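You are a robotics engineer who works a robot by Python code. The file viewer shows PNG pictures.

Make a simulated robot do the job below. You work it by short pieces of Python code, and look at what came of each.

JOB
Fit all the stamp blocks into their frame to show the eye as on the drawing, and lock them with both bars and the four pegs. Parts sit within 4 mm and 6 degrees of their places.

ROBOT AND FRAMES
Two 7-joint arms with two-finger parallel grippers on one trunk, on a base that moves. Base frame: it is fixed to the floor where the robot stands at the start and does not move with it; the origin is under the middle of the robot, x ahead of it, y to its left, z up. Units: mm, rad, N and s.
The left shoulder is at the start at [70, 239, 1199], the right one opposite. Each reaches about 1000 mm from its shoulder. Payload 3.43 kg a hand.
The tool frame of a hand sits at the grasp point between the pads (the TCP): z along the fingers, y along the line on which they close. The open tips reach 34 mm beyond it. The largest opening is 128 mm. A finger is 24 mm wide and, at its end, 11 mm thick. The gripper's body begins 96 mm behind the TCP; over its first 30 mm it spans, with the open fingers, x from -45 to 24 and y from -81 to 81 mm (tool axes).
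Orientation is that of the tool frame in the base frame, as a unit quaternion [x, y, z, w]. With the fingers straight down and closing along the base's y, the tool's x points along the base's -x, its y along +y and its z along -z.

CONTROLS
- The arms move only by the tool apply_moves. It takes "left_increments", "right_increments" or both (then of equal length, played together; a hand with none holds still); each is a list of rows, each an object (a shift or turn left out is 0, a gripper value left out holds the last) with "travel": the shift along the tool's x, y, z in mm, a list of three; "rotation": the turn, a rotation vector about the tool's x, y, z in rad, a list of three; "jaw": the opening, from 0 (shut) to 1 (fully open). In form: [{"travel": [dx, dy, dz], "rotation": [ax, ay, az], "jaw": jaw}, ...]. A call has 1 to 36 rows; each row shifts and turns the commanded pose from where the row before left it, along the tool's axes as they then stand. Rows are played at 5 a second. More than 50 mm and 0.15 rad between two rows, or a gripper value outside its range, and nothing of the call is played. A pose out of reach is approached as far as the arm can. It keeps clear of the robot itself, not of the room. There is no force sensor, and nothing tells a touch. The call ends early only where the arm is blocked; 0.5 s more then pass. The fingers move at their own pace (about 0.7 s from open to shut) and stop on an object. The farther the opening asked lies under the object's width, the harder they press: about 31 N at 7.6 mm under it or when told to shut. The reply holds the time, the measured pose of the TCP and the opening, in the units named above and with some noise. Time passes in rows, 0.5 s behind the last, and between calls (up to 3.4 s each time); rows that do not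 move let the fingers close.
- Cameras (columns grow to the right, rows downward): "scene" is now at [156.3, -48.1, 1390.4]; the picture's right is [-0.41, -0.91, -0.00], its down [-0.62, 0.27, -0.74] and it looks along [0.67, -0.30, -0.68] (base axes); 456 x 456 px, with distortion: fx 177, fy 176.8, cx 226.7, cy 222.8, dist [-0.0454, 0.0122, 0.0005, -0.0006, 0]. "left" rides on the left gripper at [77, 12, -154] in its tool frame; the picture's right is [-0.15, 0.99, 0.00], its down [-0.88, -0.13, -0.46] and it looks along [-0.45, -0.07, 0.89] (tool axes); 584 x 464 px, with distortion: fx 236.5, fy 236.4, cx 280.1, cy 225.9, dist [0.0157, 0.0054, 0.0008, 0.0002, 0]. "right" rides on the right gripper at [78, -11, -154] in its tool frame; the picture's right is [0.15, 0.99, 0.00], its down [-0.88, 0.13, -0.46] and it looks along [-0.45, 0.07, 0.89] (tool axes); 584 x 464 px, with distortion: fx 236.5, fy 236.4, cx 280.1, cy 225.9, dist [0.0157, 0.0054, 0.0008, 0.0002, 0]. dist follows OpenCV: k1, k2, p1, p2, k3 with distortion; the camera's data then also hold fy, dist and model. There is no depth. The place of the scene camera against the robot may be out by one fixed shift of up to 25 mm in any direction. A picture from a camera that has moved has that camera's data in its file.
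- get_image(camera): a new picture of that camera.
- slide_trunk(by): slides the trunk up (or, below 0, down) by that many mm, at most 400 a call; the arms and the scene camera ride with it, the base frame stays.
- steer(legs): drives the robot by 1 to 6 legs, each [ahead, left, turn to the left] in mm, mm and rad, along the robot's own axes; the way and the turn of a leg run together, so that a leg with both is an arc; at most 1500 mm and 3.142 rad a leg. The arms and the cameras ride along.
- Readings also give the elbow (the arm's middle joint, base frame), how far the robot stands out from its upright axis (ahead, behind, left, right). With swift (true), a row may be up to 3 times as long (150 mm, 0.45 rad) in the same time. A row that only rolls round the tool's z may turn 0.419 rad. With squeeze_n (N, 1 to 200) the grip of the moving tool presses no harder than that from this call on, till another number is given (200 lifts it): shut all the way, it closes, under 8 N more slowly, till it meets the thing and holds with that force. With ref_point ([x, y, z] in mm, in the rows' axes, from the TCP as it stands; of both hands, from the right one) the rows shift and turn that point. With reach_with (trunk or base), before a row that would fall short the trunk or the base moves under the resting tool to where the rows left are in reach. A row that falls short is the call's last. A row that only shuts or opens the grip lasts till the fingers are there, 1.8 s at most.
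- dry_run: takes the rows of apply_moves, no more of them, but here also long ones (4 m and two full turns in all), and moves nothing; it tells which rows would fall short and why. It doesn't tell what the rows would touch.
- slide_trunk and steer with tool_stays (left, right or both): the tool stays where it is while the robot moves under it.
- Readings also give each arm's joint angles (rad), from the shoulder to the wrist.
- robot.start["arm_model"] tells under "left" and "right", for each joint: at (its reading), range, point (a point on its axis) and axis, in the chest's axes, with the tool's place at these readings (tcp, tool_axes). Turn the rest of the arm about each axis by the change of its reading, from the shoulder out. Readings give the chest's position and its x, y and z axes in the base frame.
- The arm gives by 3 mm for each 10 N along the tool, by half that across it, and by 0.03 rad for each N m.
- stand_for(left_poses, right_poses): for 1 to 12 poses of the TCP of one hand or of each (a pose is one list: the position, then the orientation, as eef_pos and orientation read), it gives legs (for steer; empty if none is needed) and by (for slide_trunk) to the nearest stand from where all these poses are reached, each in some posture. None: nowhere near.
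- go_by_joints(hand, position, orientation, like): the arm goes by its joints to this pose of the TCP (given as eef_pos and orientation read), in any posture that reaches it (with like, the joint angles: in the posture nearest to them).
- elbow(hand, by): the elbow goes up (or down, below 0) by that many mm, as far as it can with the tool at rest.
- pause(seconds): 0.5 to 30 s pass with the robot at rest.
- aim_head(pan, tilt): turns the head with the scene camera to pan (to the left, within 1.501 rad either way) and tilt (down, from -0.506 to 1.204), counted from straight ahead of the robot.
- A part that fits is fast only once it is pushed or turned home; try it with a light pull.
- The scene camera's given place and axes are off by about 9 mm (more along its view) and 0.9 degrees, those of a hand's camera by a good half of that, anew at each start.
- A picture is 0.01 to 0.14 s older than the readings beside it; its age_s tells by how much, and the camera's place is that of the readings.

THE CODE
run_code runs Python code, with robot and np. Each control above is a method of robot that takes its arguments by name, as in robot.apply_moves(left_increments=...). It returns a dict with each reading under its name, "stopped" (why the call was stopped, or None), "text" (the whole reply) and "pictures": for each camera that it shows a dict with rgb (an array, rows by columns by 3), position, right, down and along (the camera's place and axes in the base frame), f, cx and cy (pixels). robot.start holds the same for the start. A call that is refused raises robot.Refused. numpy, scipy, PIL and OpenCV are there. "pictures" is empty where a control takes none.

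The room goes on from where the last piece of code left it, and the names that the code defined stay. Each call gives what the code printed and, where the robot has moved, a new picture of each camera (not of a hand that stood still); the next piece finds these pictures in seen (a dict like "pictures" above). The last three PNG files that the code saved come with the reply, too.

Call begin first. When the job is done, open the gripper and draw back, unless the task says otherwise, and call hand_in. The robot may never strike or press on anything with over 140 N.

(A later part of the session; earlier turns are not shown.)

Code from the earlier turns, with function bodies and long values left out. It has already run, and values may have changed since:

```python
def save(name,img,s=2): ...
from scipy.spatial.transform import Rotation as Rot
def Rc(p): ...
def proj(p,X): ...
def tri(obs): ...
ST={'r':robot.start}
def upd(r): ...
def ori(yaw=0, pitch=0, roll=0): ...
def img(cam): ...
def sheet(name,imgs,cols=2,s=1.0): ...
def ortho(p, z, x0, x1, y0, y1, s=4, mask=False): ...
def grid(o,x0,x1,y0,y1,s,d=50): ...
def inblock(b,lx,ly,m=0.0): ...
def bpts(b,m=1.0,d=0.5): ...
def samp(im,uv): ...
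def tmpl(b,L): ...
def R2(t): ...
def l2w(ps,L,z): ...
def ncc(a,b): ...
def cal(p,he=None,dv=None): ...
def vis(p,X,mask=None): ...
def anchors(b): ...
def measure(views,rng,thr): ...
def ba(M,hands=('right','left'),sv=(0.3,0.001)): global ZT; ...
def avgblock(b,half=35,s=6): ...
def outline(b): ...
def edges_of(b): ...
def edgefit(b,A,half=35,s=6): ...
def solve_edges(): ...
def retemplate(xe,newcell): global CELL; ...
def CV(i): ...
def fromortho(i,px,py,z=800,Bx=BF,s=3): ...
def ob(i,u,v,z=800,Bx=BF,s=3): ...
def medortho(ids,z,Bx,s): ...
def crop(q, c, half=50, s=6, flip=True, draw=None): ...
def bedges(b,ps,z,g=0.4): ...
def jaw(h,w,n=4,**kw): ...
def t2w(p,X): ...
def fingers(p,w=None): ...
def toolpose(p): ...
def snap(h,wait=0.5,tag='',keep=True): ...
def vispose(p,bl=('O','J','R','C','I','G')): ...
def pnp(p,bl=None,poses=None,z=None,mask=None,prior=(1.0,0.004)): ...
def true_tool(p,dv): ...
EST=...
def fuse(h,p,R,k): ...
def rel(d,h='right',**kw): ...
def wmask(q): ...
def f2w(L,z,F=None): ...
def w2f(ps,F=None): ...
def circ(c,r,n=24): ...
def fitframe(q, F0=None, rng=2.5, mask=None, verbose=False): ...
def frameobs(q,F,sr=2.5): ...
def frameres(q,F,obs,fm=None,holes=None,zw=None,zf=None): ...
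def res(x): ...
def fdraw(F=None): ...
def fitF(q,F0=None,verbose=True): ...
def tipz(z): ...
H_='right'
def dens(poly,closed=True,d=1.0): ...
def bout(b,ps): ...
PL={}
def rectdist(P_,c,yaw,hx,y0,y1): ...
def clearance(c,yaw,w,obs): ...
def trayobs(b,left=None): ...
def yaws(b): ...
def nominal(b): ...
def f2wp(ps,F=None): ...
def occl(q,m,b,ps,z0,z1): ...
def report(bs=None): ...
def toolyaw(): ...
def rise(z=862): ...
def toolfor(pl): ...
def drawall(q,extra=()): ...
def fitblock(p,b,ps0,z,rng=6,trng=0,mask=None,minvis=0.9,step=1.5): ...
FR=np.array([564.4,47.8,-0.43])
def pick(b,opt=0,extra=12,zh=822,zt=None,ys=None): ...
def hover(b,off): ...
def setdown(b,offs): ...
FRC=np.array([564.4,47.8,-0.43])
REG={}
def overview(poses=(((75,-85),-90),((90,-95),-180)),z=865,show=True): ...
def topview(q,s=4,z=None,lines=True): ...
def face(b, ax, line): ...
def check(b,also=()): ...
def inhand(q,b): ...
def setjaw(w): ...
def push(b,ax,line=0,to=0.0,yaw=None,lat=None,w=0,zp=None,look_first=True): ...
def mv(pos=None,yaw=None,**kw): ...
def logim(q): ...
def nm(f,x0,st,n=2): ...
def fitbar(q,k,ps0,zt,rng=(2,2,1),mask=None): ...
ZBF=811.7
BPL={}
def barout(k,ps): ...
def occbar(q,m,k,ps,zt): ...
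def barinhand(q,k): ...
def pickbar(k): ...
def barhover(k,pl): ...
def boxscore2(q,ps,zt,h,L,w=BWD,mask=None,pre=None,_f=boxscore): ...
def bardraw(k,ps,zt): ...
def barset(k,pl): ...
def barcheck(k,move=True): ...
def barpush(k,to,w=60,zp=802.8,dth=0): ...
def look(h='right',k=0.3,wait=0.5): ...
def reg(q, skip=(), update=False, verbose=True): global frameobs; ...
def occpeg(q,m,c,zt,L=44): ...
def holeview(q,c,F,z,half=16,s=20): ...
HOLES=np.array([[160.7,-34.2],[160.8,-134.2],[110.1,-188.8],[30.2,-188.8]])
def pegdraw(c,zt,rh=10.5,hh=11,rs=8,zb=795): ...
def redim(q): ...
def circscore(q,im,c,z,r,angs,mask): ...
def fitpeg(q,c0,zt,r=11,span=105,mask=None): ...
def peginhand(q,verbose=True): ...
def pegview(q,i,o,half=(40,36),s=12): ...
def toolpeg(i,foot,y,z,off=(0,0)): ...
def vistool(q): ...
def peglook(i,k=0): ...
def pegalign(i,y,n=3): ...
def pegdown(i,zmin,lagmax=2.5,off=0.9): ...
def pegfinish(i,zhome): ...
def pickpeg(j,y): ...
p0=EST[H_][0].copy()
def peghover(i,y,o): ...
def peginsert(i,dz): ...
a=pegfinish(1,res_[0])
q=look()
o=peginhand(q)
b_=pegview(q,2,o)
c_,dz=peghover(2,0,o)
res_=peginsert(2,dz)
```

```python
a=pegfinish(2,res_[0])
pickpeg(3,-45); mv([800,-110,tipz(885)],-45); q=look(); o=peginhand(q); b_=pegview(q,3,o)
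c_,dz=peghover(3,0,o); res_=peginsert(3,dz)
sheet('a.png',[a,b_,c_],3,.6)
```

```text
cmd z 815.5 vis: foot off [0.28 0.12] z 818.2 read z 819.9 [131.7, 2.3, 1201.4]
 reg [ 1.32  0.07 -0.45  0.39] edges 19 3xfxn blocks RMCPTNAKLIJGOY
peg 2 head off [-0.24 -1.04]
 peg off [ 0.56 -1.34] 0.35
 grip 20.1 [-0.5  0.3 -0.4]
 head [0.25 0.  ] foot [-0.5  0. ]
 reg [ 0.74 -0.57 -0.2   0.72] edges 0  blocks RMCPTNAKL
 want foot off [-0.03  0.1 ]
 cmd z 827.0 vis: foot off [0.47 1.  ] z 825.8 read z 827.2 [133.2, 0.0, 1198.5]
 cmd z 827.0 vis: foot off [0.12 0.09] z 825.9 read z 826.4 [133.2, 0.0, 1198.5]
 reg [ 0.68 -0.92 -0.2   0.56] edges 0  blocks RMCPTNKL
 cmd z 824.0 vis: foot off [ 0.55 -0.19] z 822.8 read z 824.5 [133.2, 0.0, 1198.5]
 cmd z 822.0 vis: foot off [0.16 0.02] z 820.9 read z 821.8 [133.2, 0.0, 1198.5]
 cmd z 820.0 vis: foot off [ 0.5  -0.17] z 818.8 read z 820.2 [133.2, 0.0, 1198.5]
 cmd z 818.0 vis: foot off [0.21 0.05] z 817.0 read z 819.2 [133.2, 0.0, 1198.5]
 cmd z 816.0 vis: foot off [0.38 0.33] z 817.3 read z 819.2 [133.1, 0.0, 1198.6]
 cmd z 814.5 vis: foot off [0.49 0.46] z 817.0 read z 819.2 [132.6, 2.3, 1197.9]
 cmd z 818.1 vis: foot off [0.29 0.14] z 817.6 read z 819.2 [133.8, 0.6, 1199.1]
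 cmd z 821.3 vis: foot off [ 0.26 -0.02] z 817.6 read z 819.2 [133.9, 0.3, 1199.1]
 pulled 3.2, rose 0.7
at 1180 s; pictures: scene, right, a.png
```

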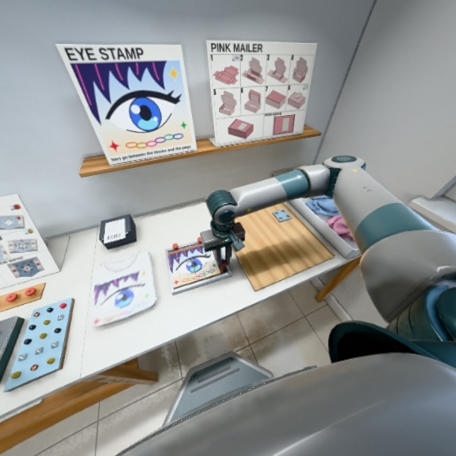

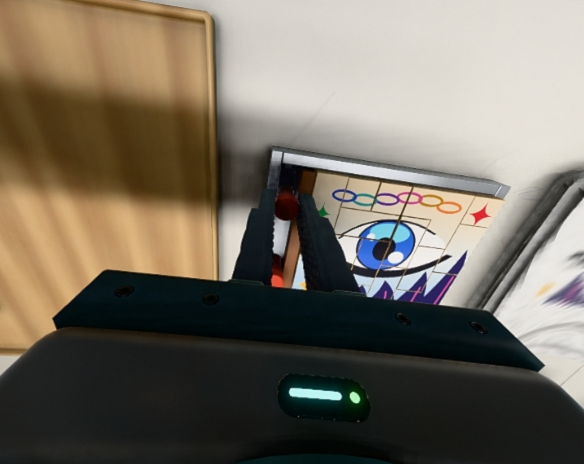

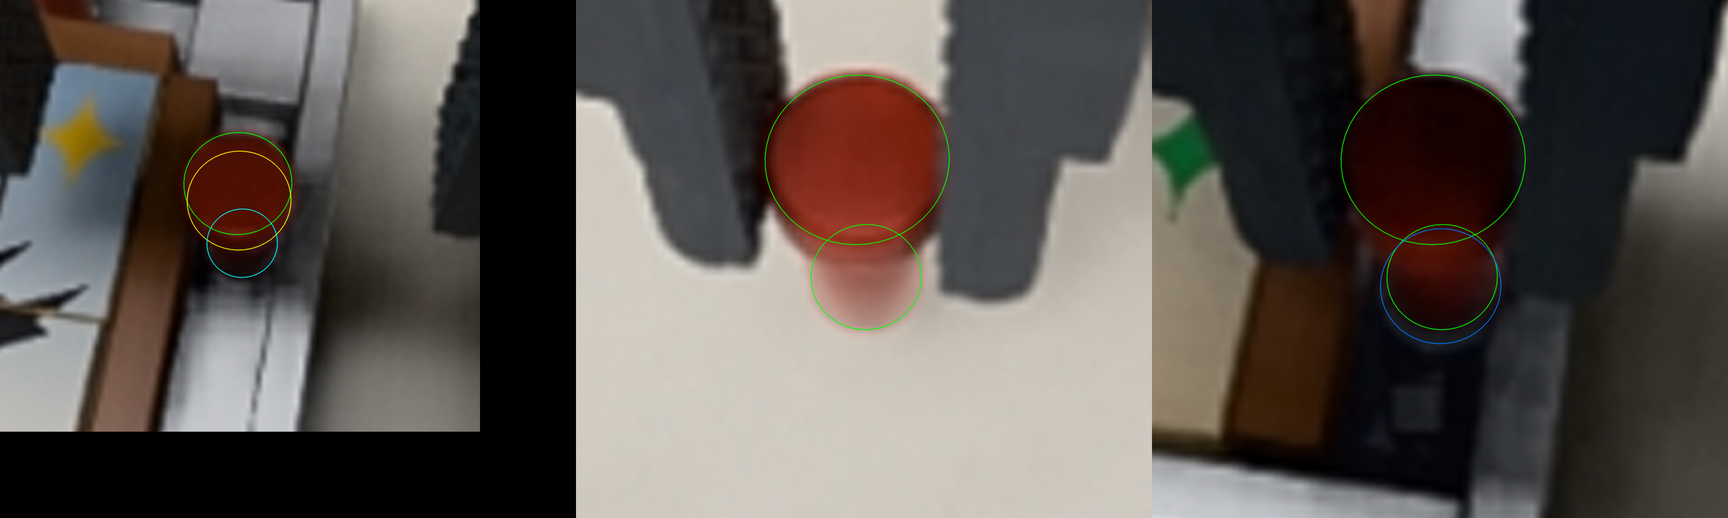

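```python
a=pegfinish(3,res_[0]); rise(870)
FV=[];outs=[]
for L,y in (((105,-110),0),((85,-115),-90),((75,-105),-180),((85,-80),-270)):
    c=f2w(L,0,FRC)[0,:2]; mv([*c,tipz(875)],y,w=128); q=look(k=.5); o=reg(q,update=True); q['F']=FR.copy(); q['n']=REG['n']; FV.append(q)
    if REG['n']>=12: outs.append(o)
for b in PL:
    v=[o[b] for o in outs if b in o]
    if v: PL[b]=np.mean(v,0)
report(); print('max',max(np.linalg.norm((PL[b]-nominal(b))[:2]) for b in PL))
for k in BPL: print(k,np.array([w2f(fitbar(q,k,f2wp(BPL[k],q['F']),ZBF,(1.5,1.6,.67))[0],q['F']) for q in FV]).round(1))
for i in range(4):
    obs=[]
    for q in FV:
        c0=f2w(HOLES[i],0,q['F'])[0,:2]
        if vis(q,np.c_[circ(c0,13),np.full(25,830.5)],q['mask0']).all():
            c,s=fitpeg(q,c0,830.5,10.9,mask=q['mask0']); qq=dict(q); D=Rot.from_euler('z',-q['F'][2],degrees=True)
            uv=proj(q,np.r_[c,830.5]); qq['position']=np.r_[w2f(q['position'][:2],q['F']),q['position'][2]]
            for key in ('right','down','along'): qq[key]=D.apply(q[key])
            obs.append((qq,uv))
    X,e=tri(obs); print('peg',i,len(obs),(X[:2]-HOLES[i]).round(1),'top z %.1f'%X[2])
FR=FV[2]['F']; t=topview(FV[2]); FR=FV[1]['F']
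sheet('a.png',[t,topview(FV[1],lines=False)],2,1)
mv([640,-50,tipz(885)],-120); mv([600,-100,tipz(880)],-20); mv([640,-70,tipz(860)],-20,pitch=32); q=look()
save('b.png',crop(q,f2w([85,-99],810)[0],(170,110),4.5),1)
```

```text
cmd z 814.6 vis: foot off [0.57 0.5 ] z 816.8 read z 819.2 [132.2, 0.9, 1197.5]
 reg [ 0.55 -0.87 -0.25  0.04] edges 0  blocks RMCPTGY
peg 3 head off [-0.76 -1.01]
 reg [-0.32 -0.7  -0.18 -0.61] edges 18 xfxnyr blocks 
 reg [ 0.49 -0.72 -0.24 -0.71] edges 23 xfxnyl blocks 
 reg [ 0.78 -1.07 -0.11 -0.32] edges 16 xfylyr blocks 
 reg [ 0.8  -0.82  0.05 -0.43] edges 15 xfxnylyr blocks 
R(-0.2,0.7,-0.0)  M(-0.7,0.8,-0.4)  C(-0.2,1.2,0.4)  P(-0.3,1.1,-0.0)  T(-0.3,0.2,-0.4)  N(-0.7,1.2,-0.0)  A(-0.9,0.3,0.2)  K(-0.2,1.6,0.2)  L(-0.4,0.3,0.2)  I(-1.3,1.2,-1.3)  J(-0.3,1.9,-0.2)  G(-0.3,1.1,-0.1)  O(-0.6,2.3,-0.9)  H(-0.8,1.6,0.2)  Y(-1.2,2.0,0.2)
max 2.3495852373616306
L [[144.5 -85.7  -0.1]
 [144.4 -83.4  -0.5]
 [145.4 -83.8  -0.3]
 [145.2 -84.1   0.1]]
S [[  69.7 -172.9   90.1]
 [  71.  -172.5   90.7]
 [  71.9 -172.5   90.2]
 [  71.  -172.8   89.7]]
peg 0 3 [-0.1 -0.5] top z 828.8
peg 1 3 [-0.1 -0.4] top z 828.3
peg 2 3 [-0.1 -0.4] top z 827.0
peg 3 3 [-0.1 -0. ] top z 827.8
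at 1209 s; pictures: scene, right, a.png, b.png
```

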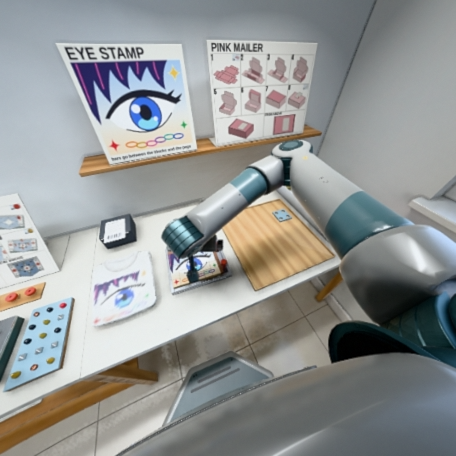

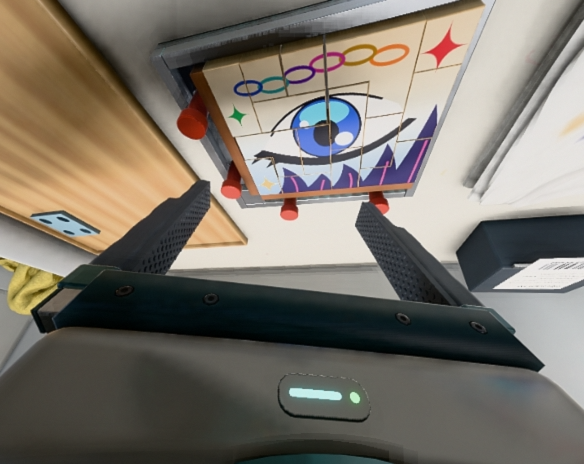

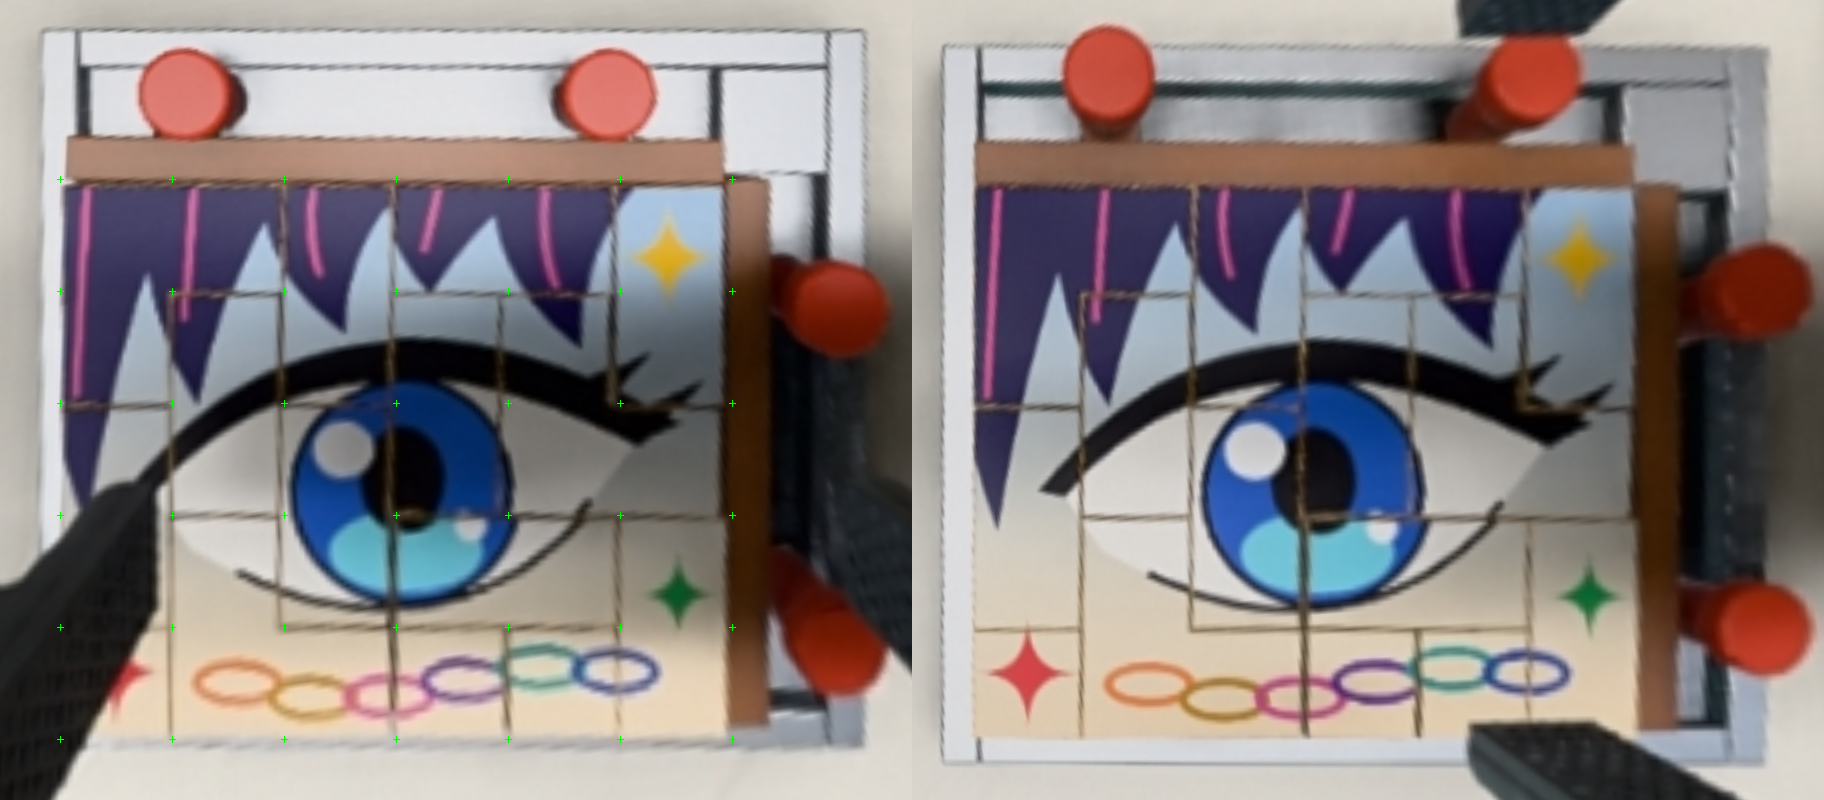

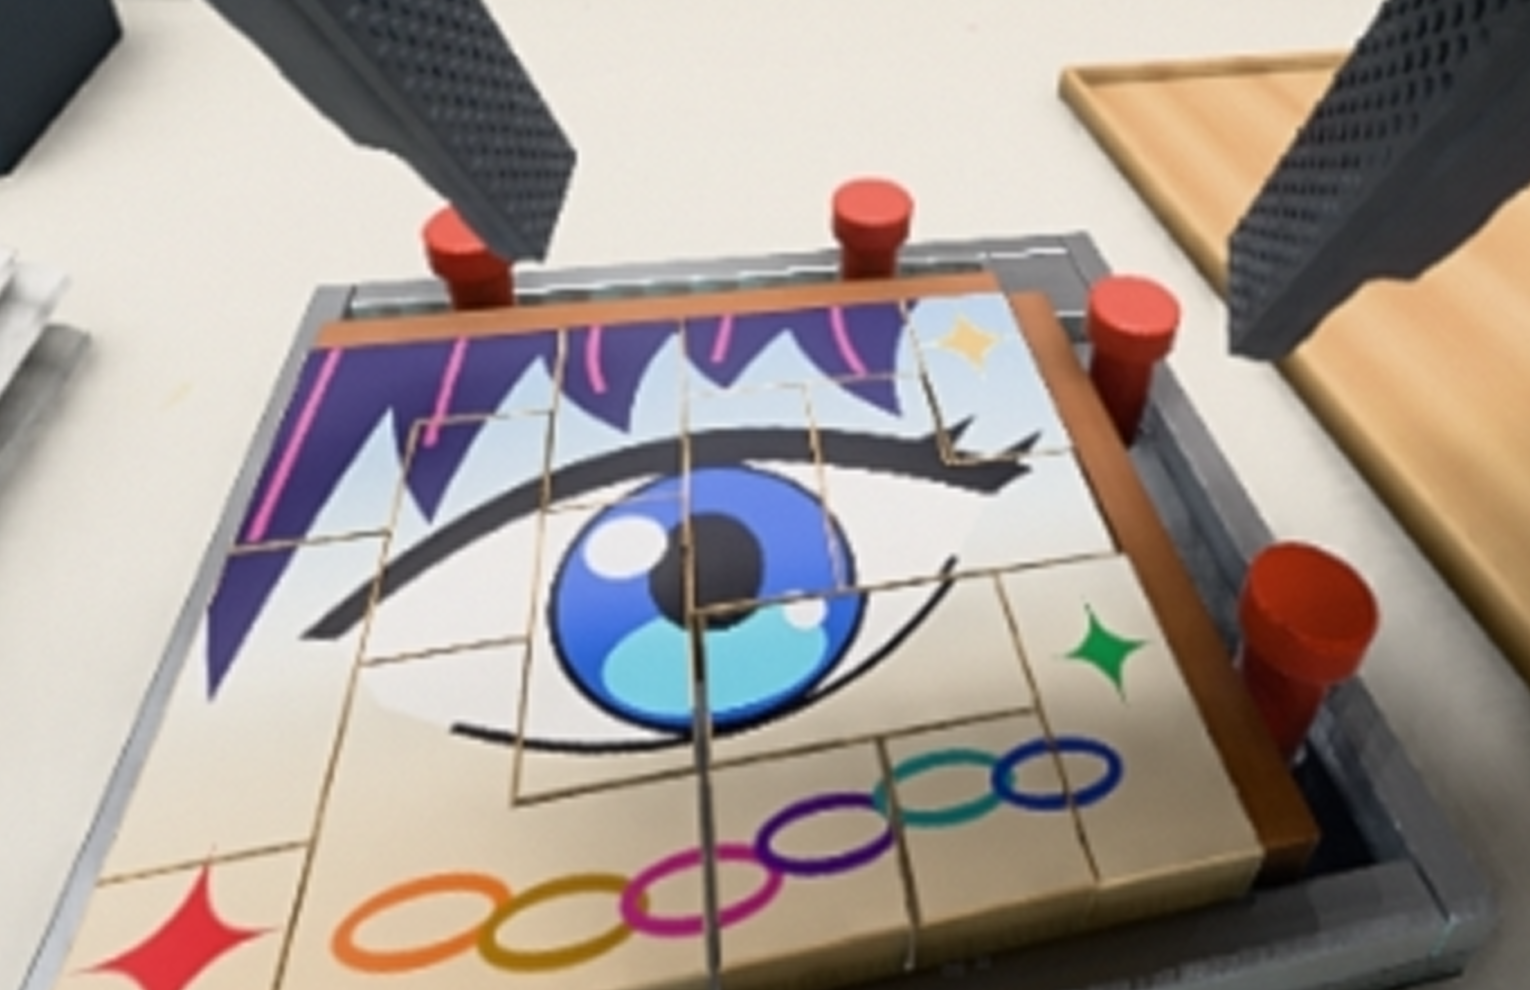

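```python
reg(q); im=redim(q)
for i in range(4):
    c=f2w(HOLES[i],0)[0,:2]; v=c-q['position'][:2]; a=np.arctan2(v[1],v[0])+np.radians(np.linspace(-60,60,25))
    zs=np.arange(824,835,.2); s=[circscore(q,im,c,z,10.7,a,q['mask0']) for z in zs]; print(i,round(zs[np.argmax(s)],1),round(max(s),2))
mv([640,-90,tipz(930)],-20)
mv([600,-330,1050],0,w=128); q=look()
save('a.png',grid(ortho(q,795,470,870,-600,90,s=2),470,870,-600,90,2,50),1)
mv([470,-430,1120],0)
upd(robot.aim_head(pan=-0.1,tilt=0.6)); p=img('scene'); save('b.png',p['rgb'],2.6)
print(ST['r']['right_gripper_width'],ST['r']['left_gripper_width'])
```

```text
reg [ 1.68 -1.23 -0.07  0.16] edges 0  blocks RMCPTNAKLIJGOHY
0 828.2 0.03
1 829.6 0.16
2 829.8 0.18
3 828.4 0.4
127.9 128.2
at 1215 s; pictures: scene, right, a.png, b.png
```

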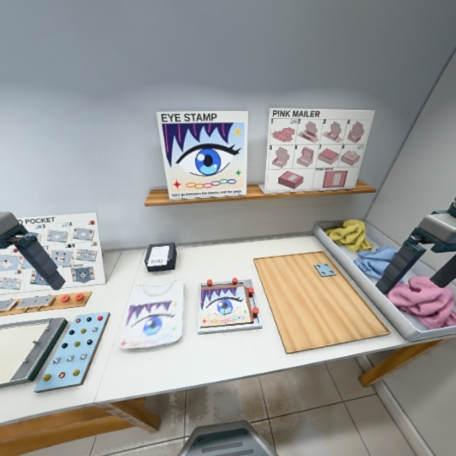

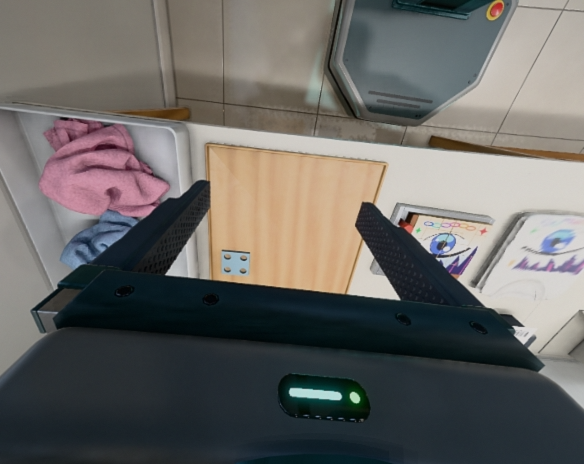

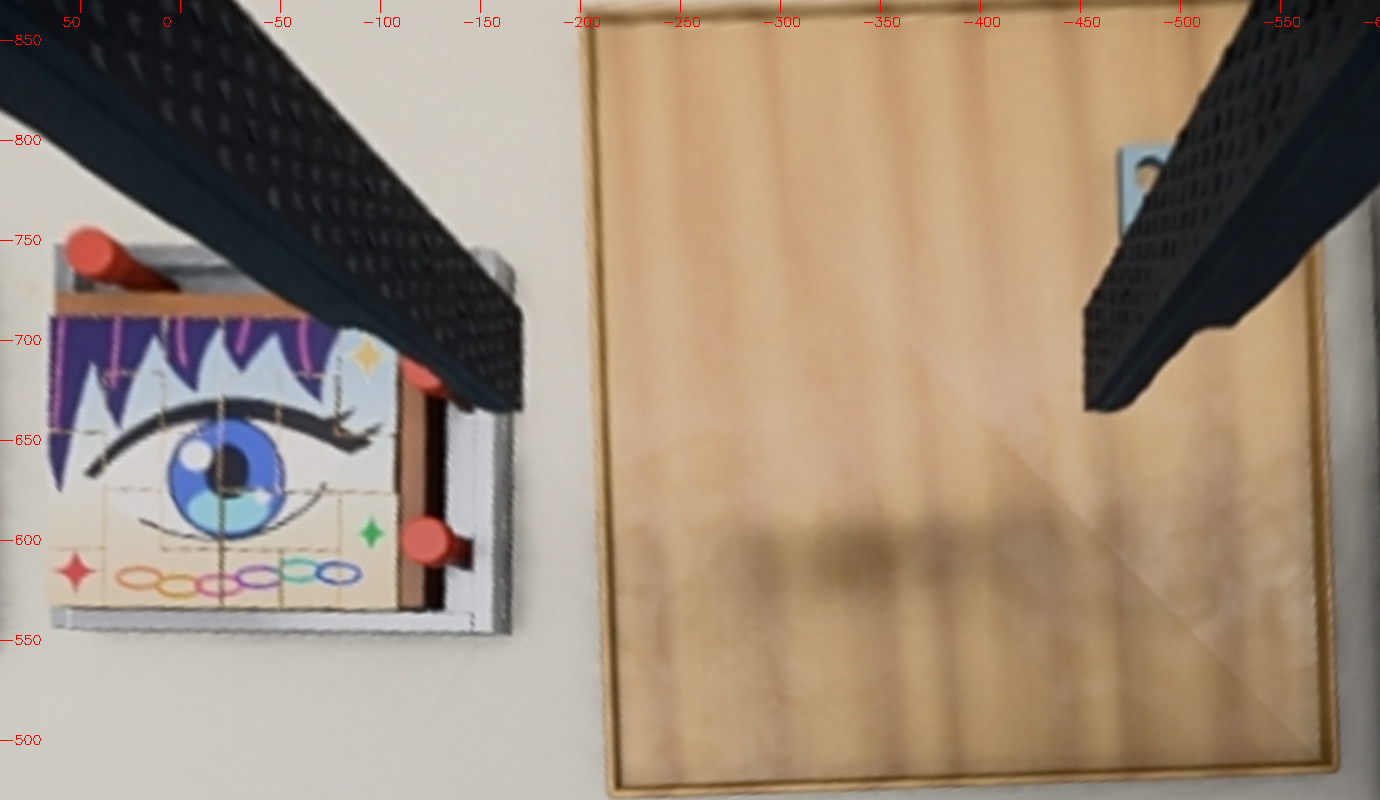

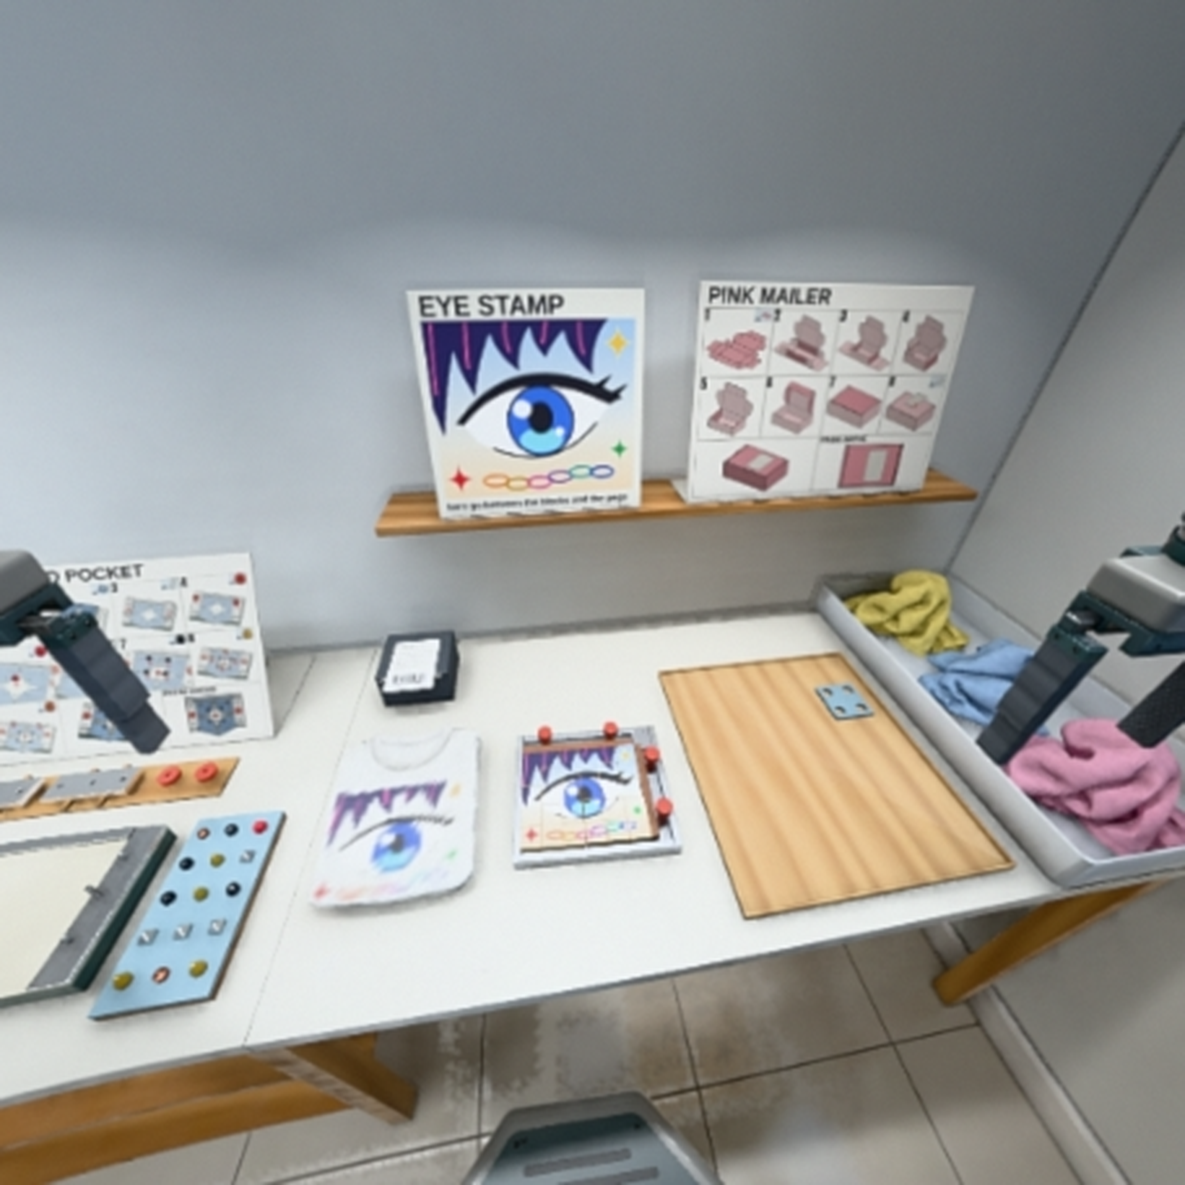

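Request:
hand_in()

```text
Handed in.
```

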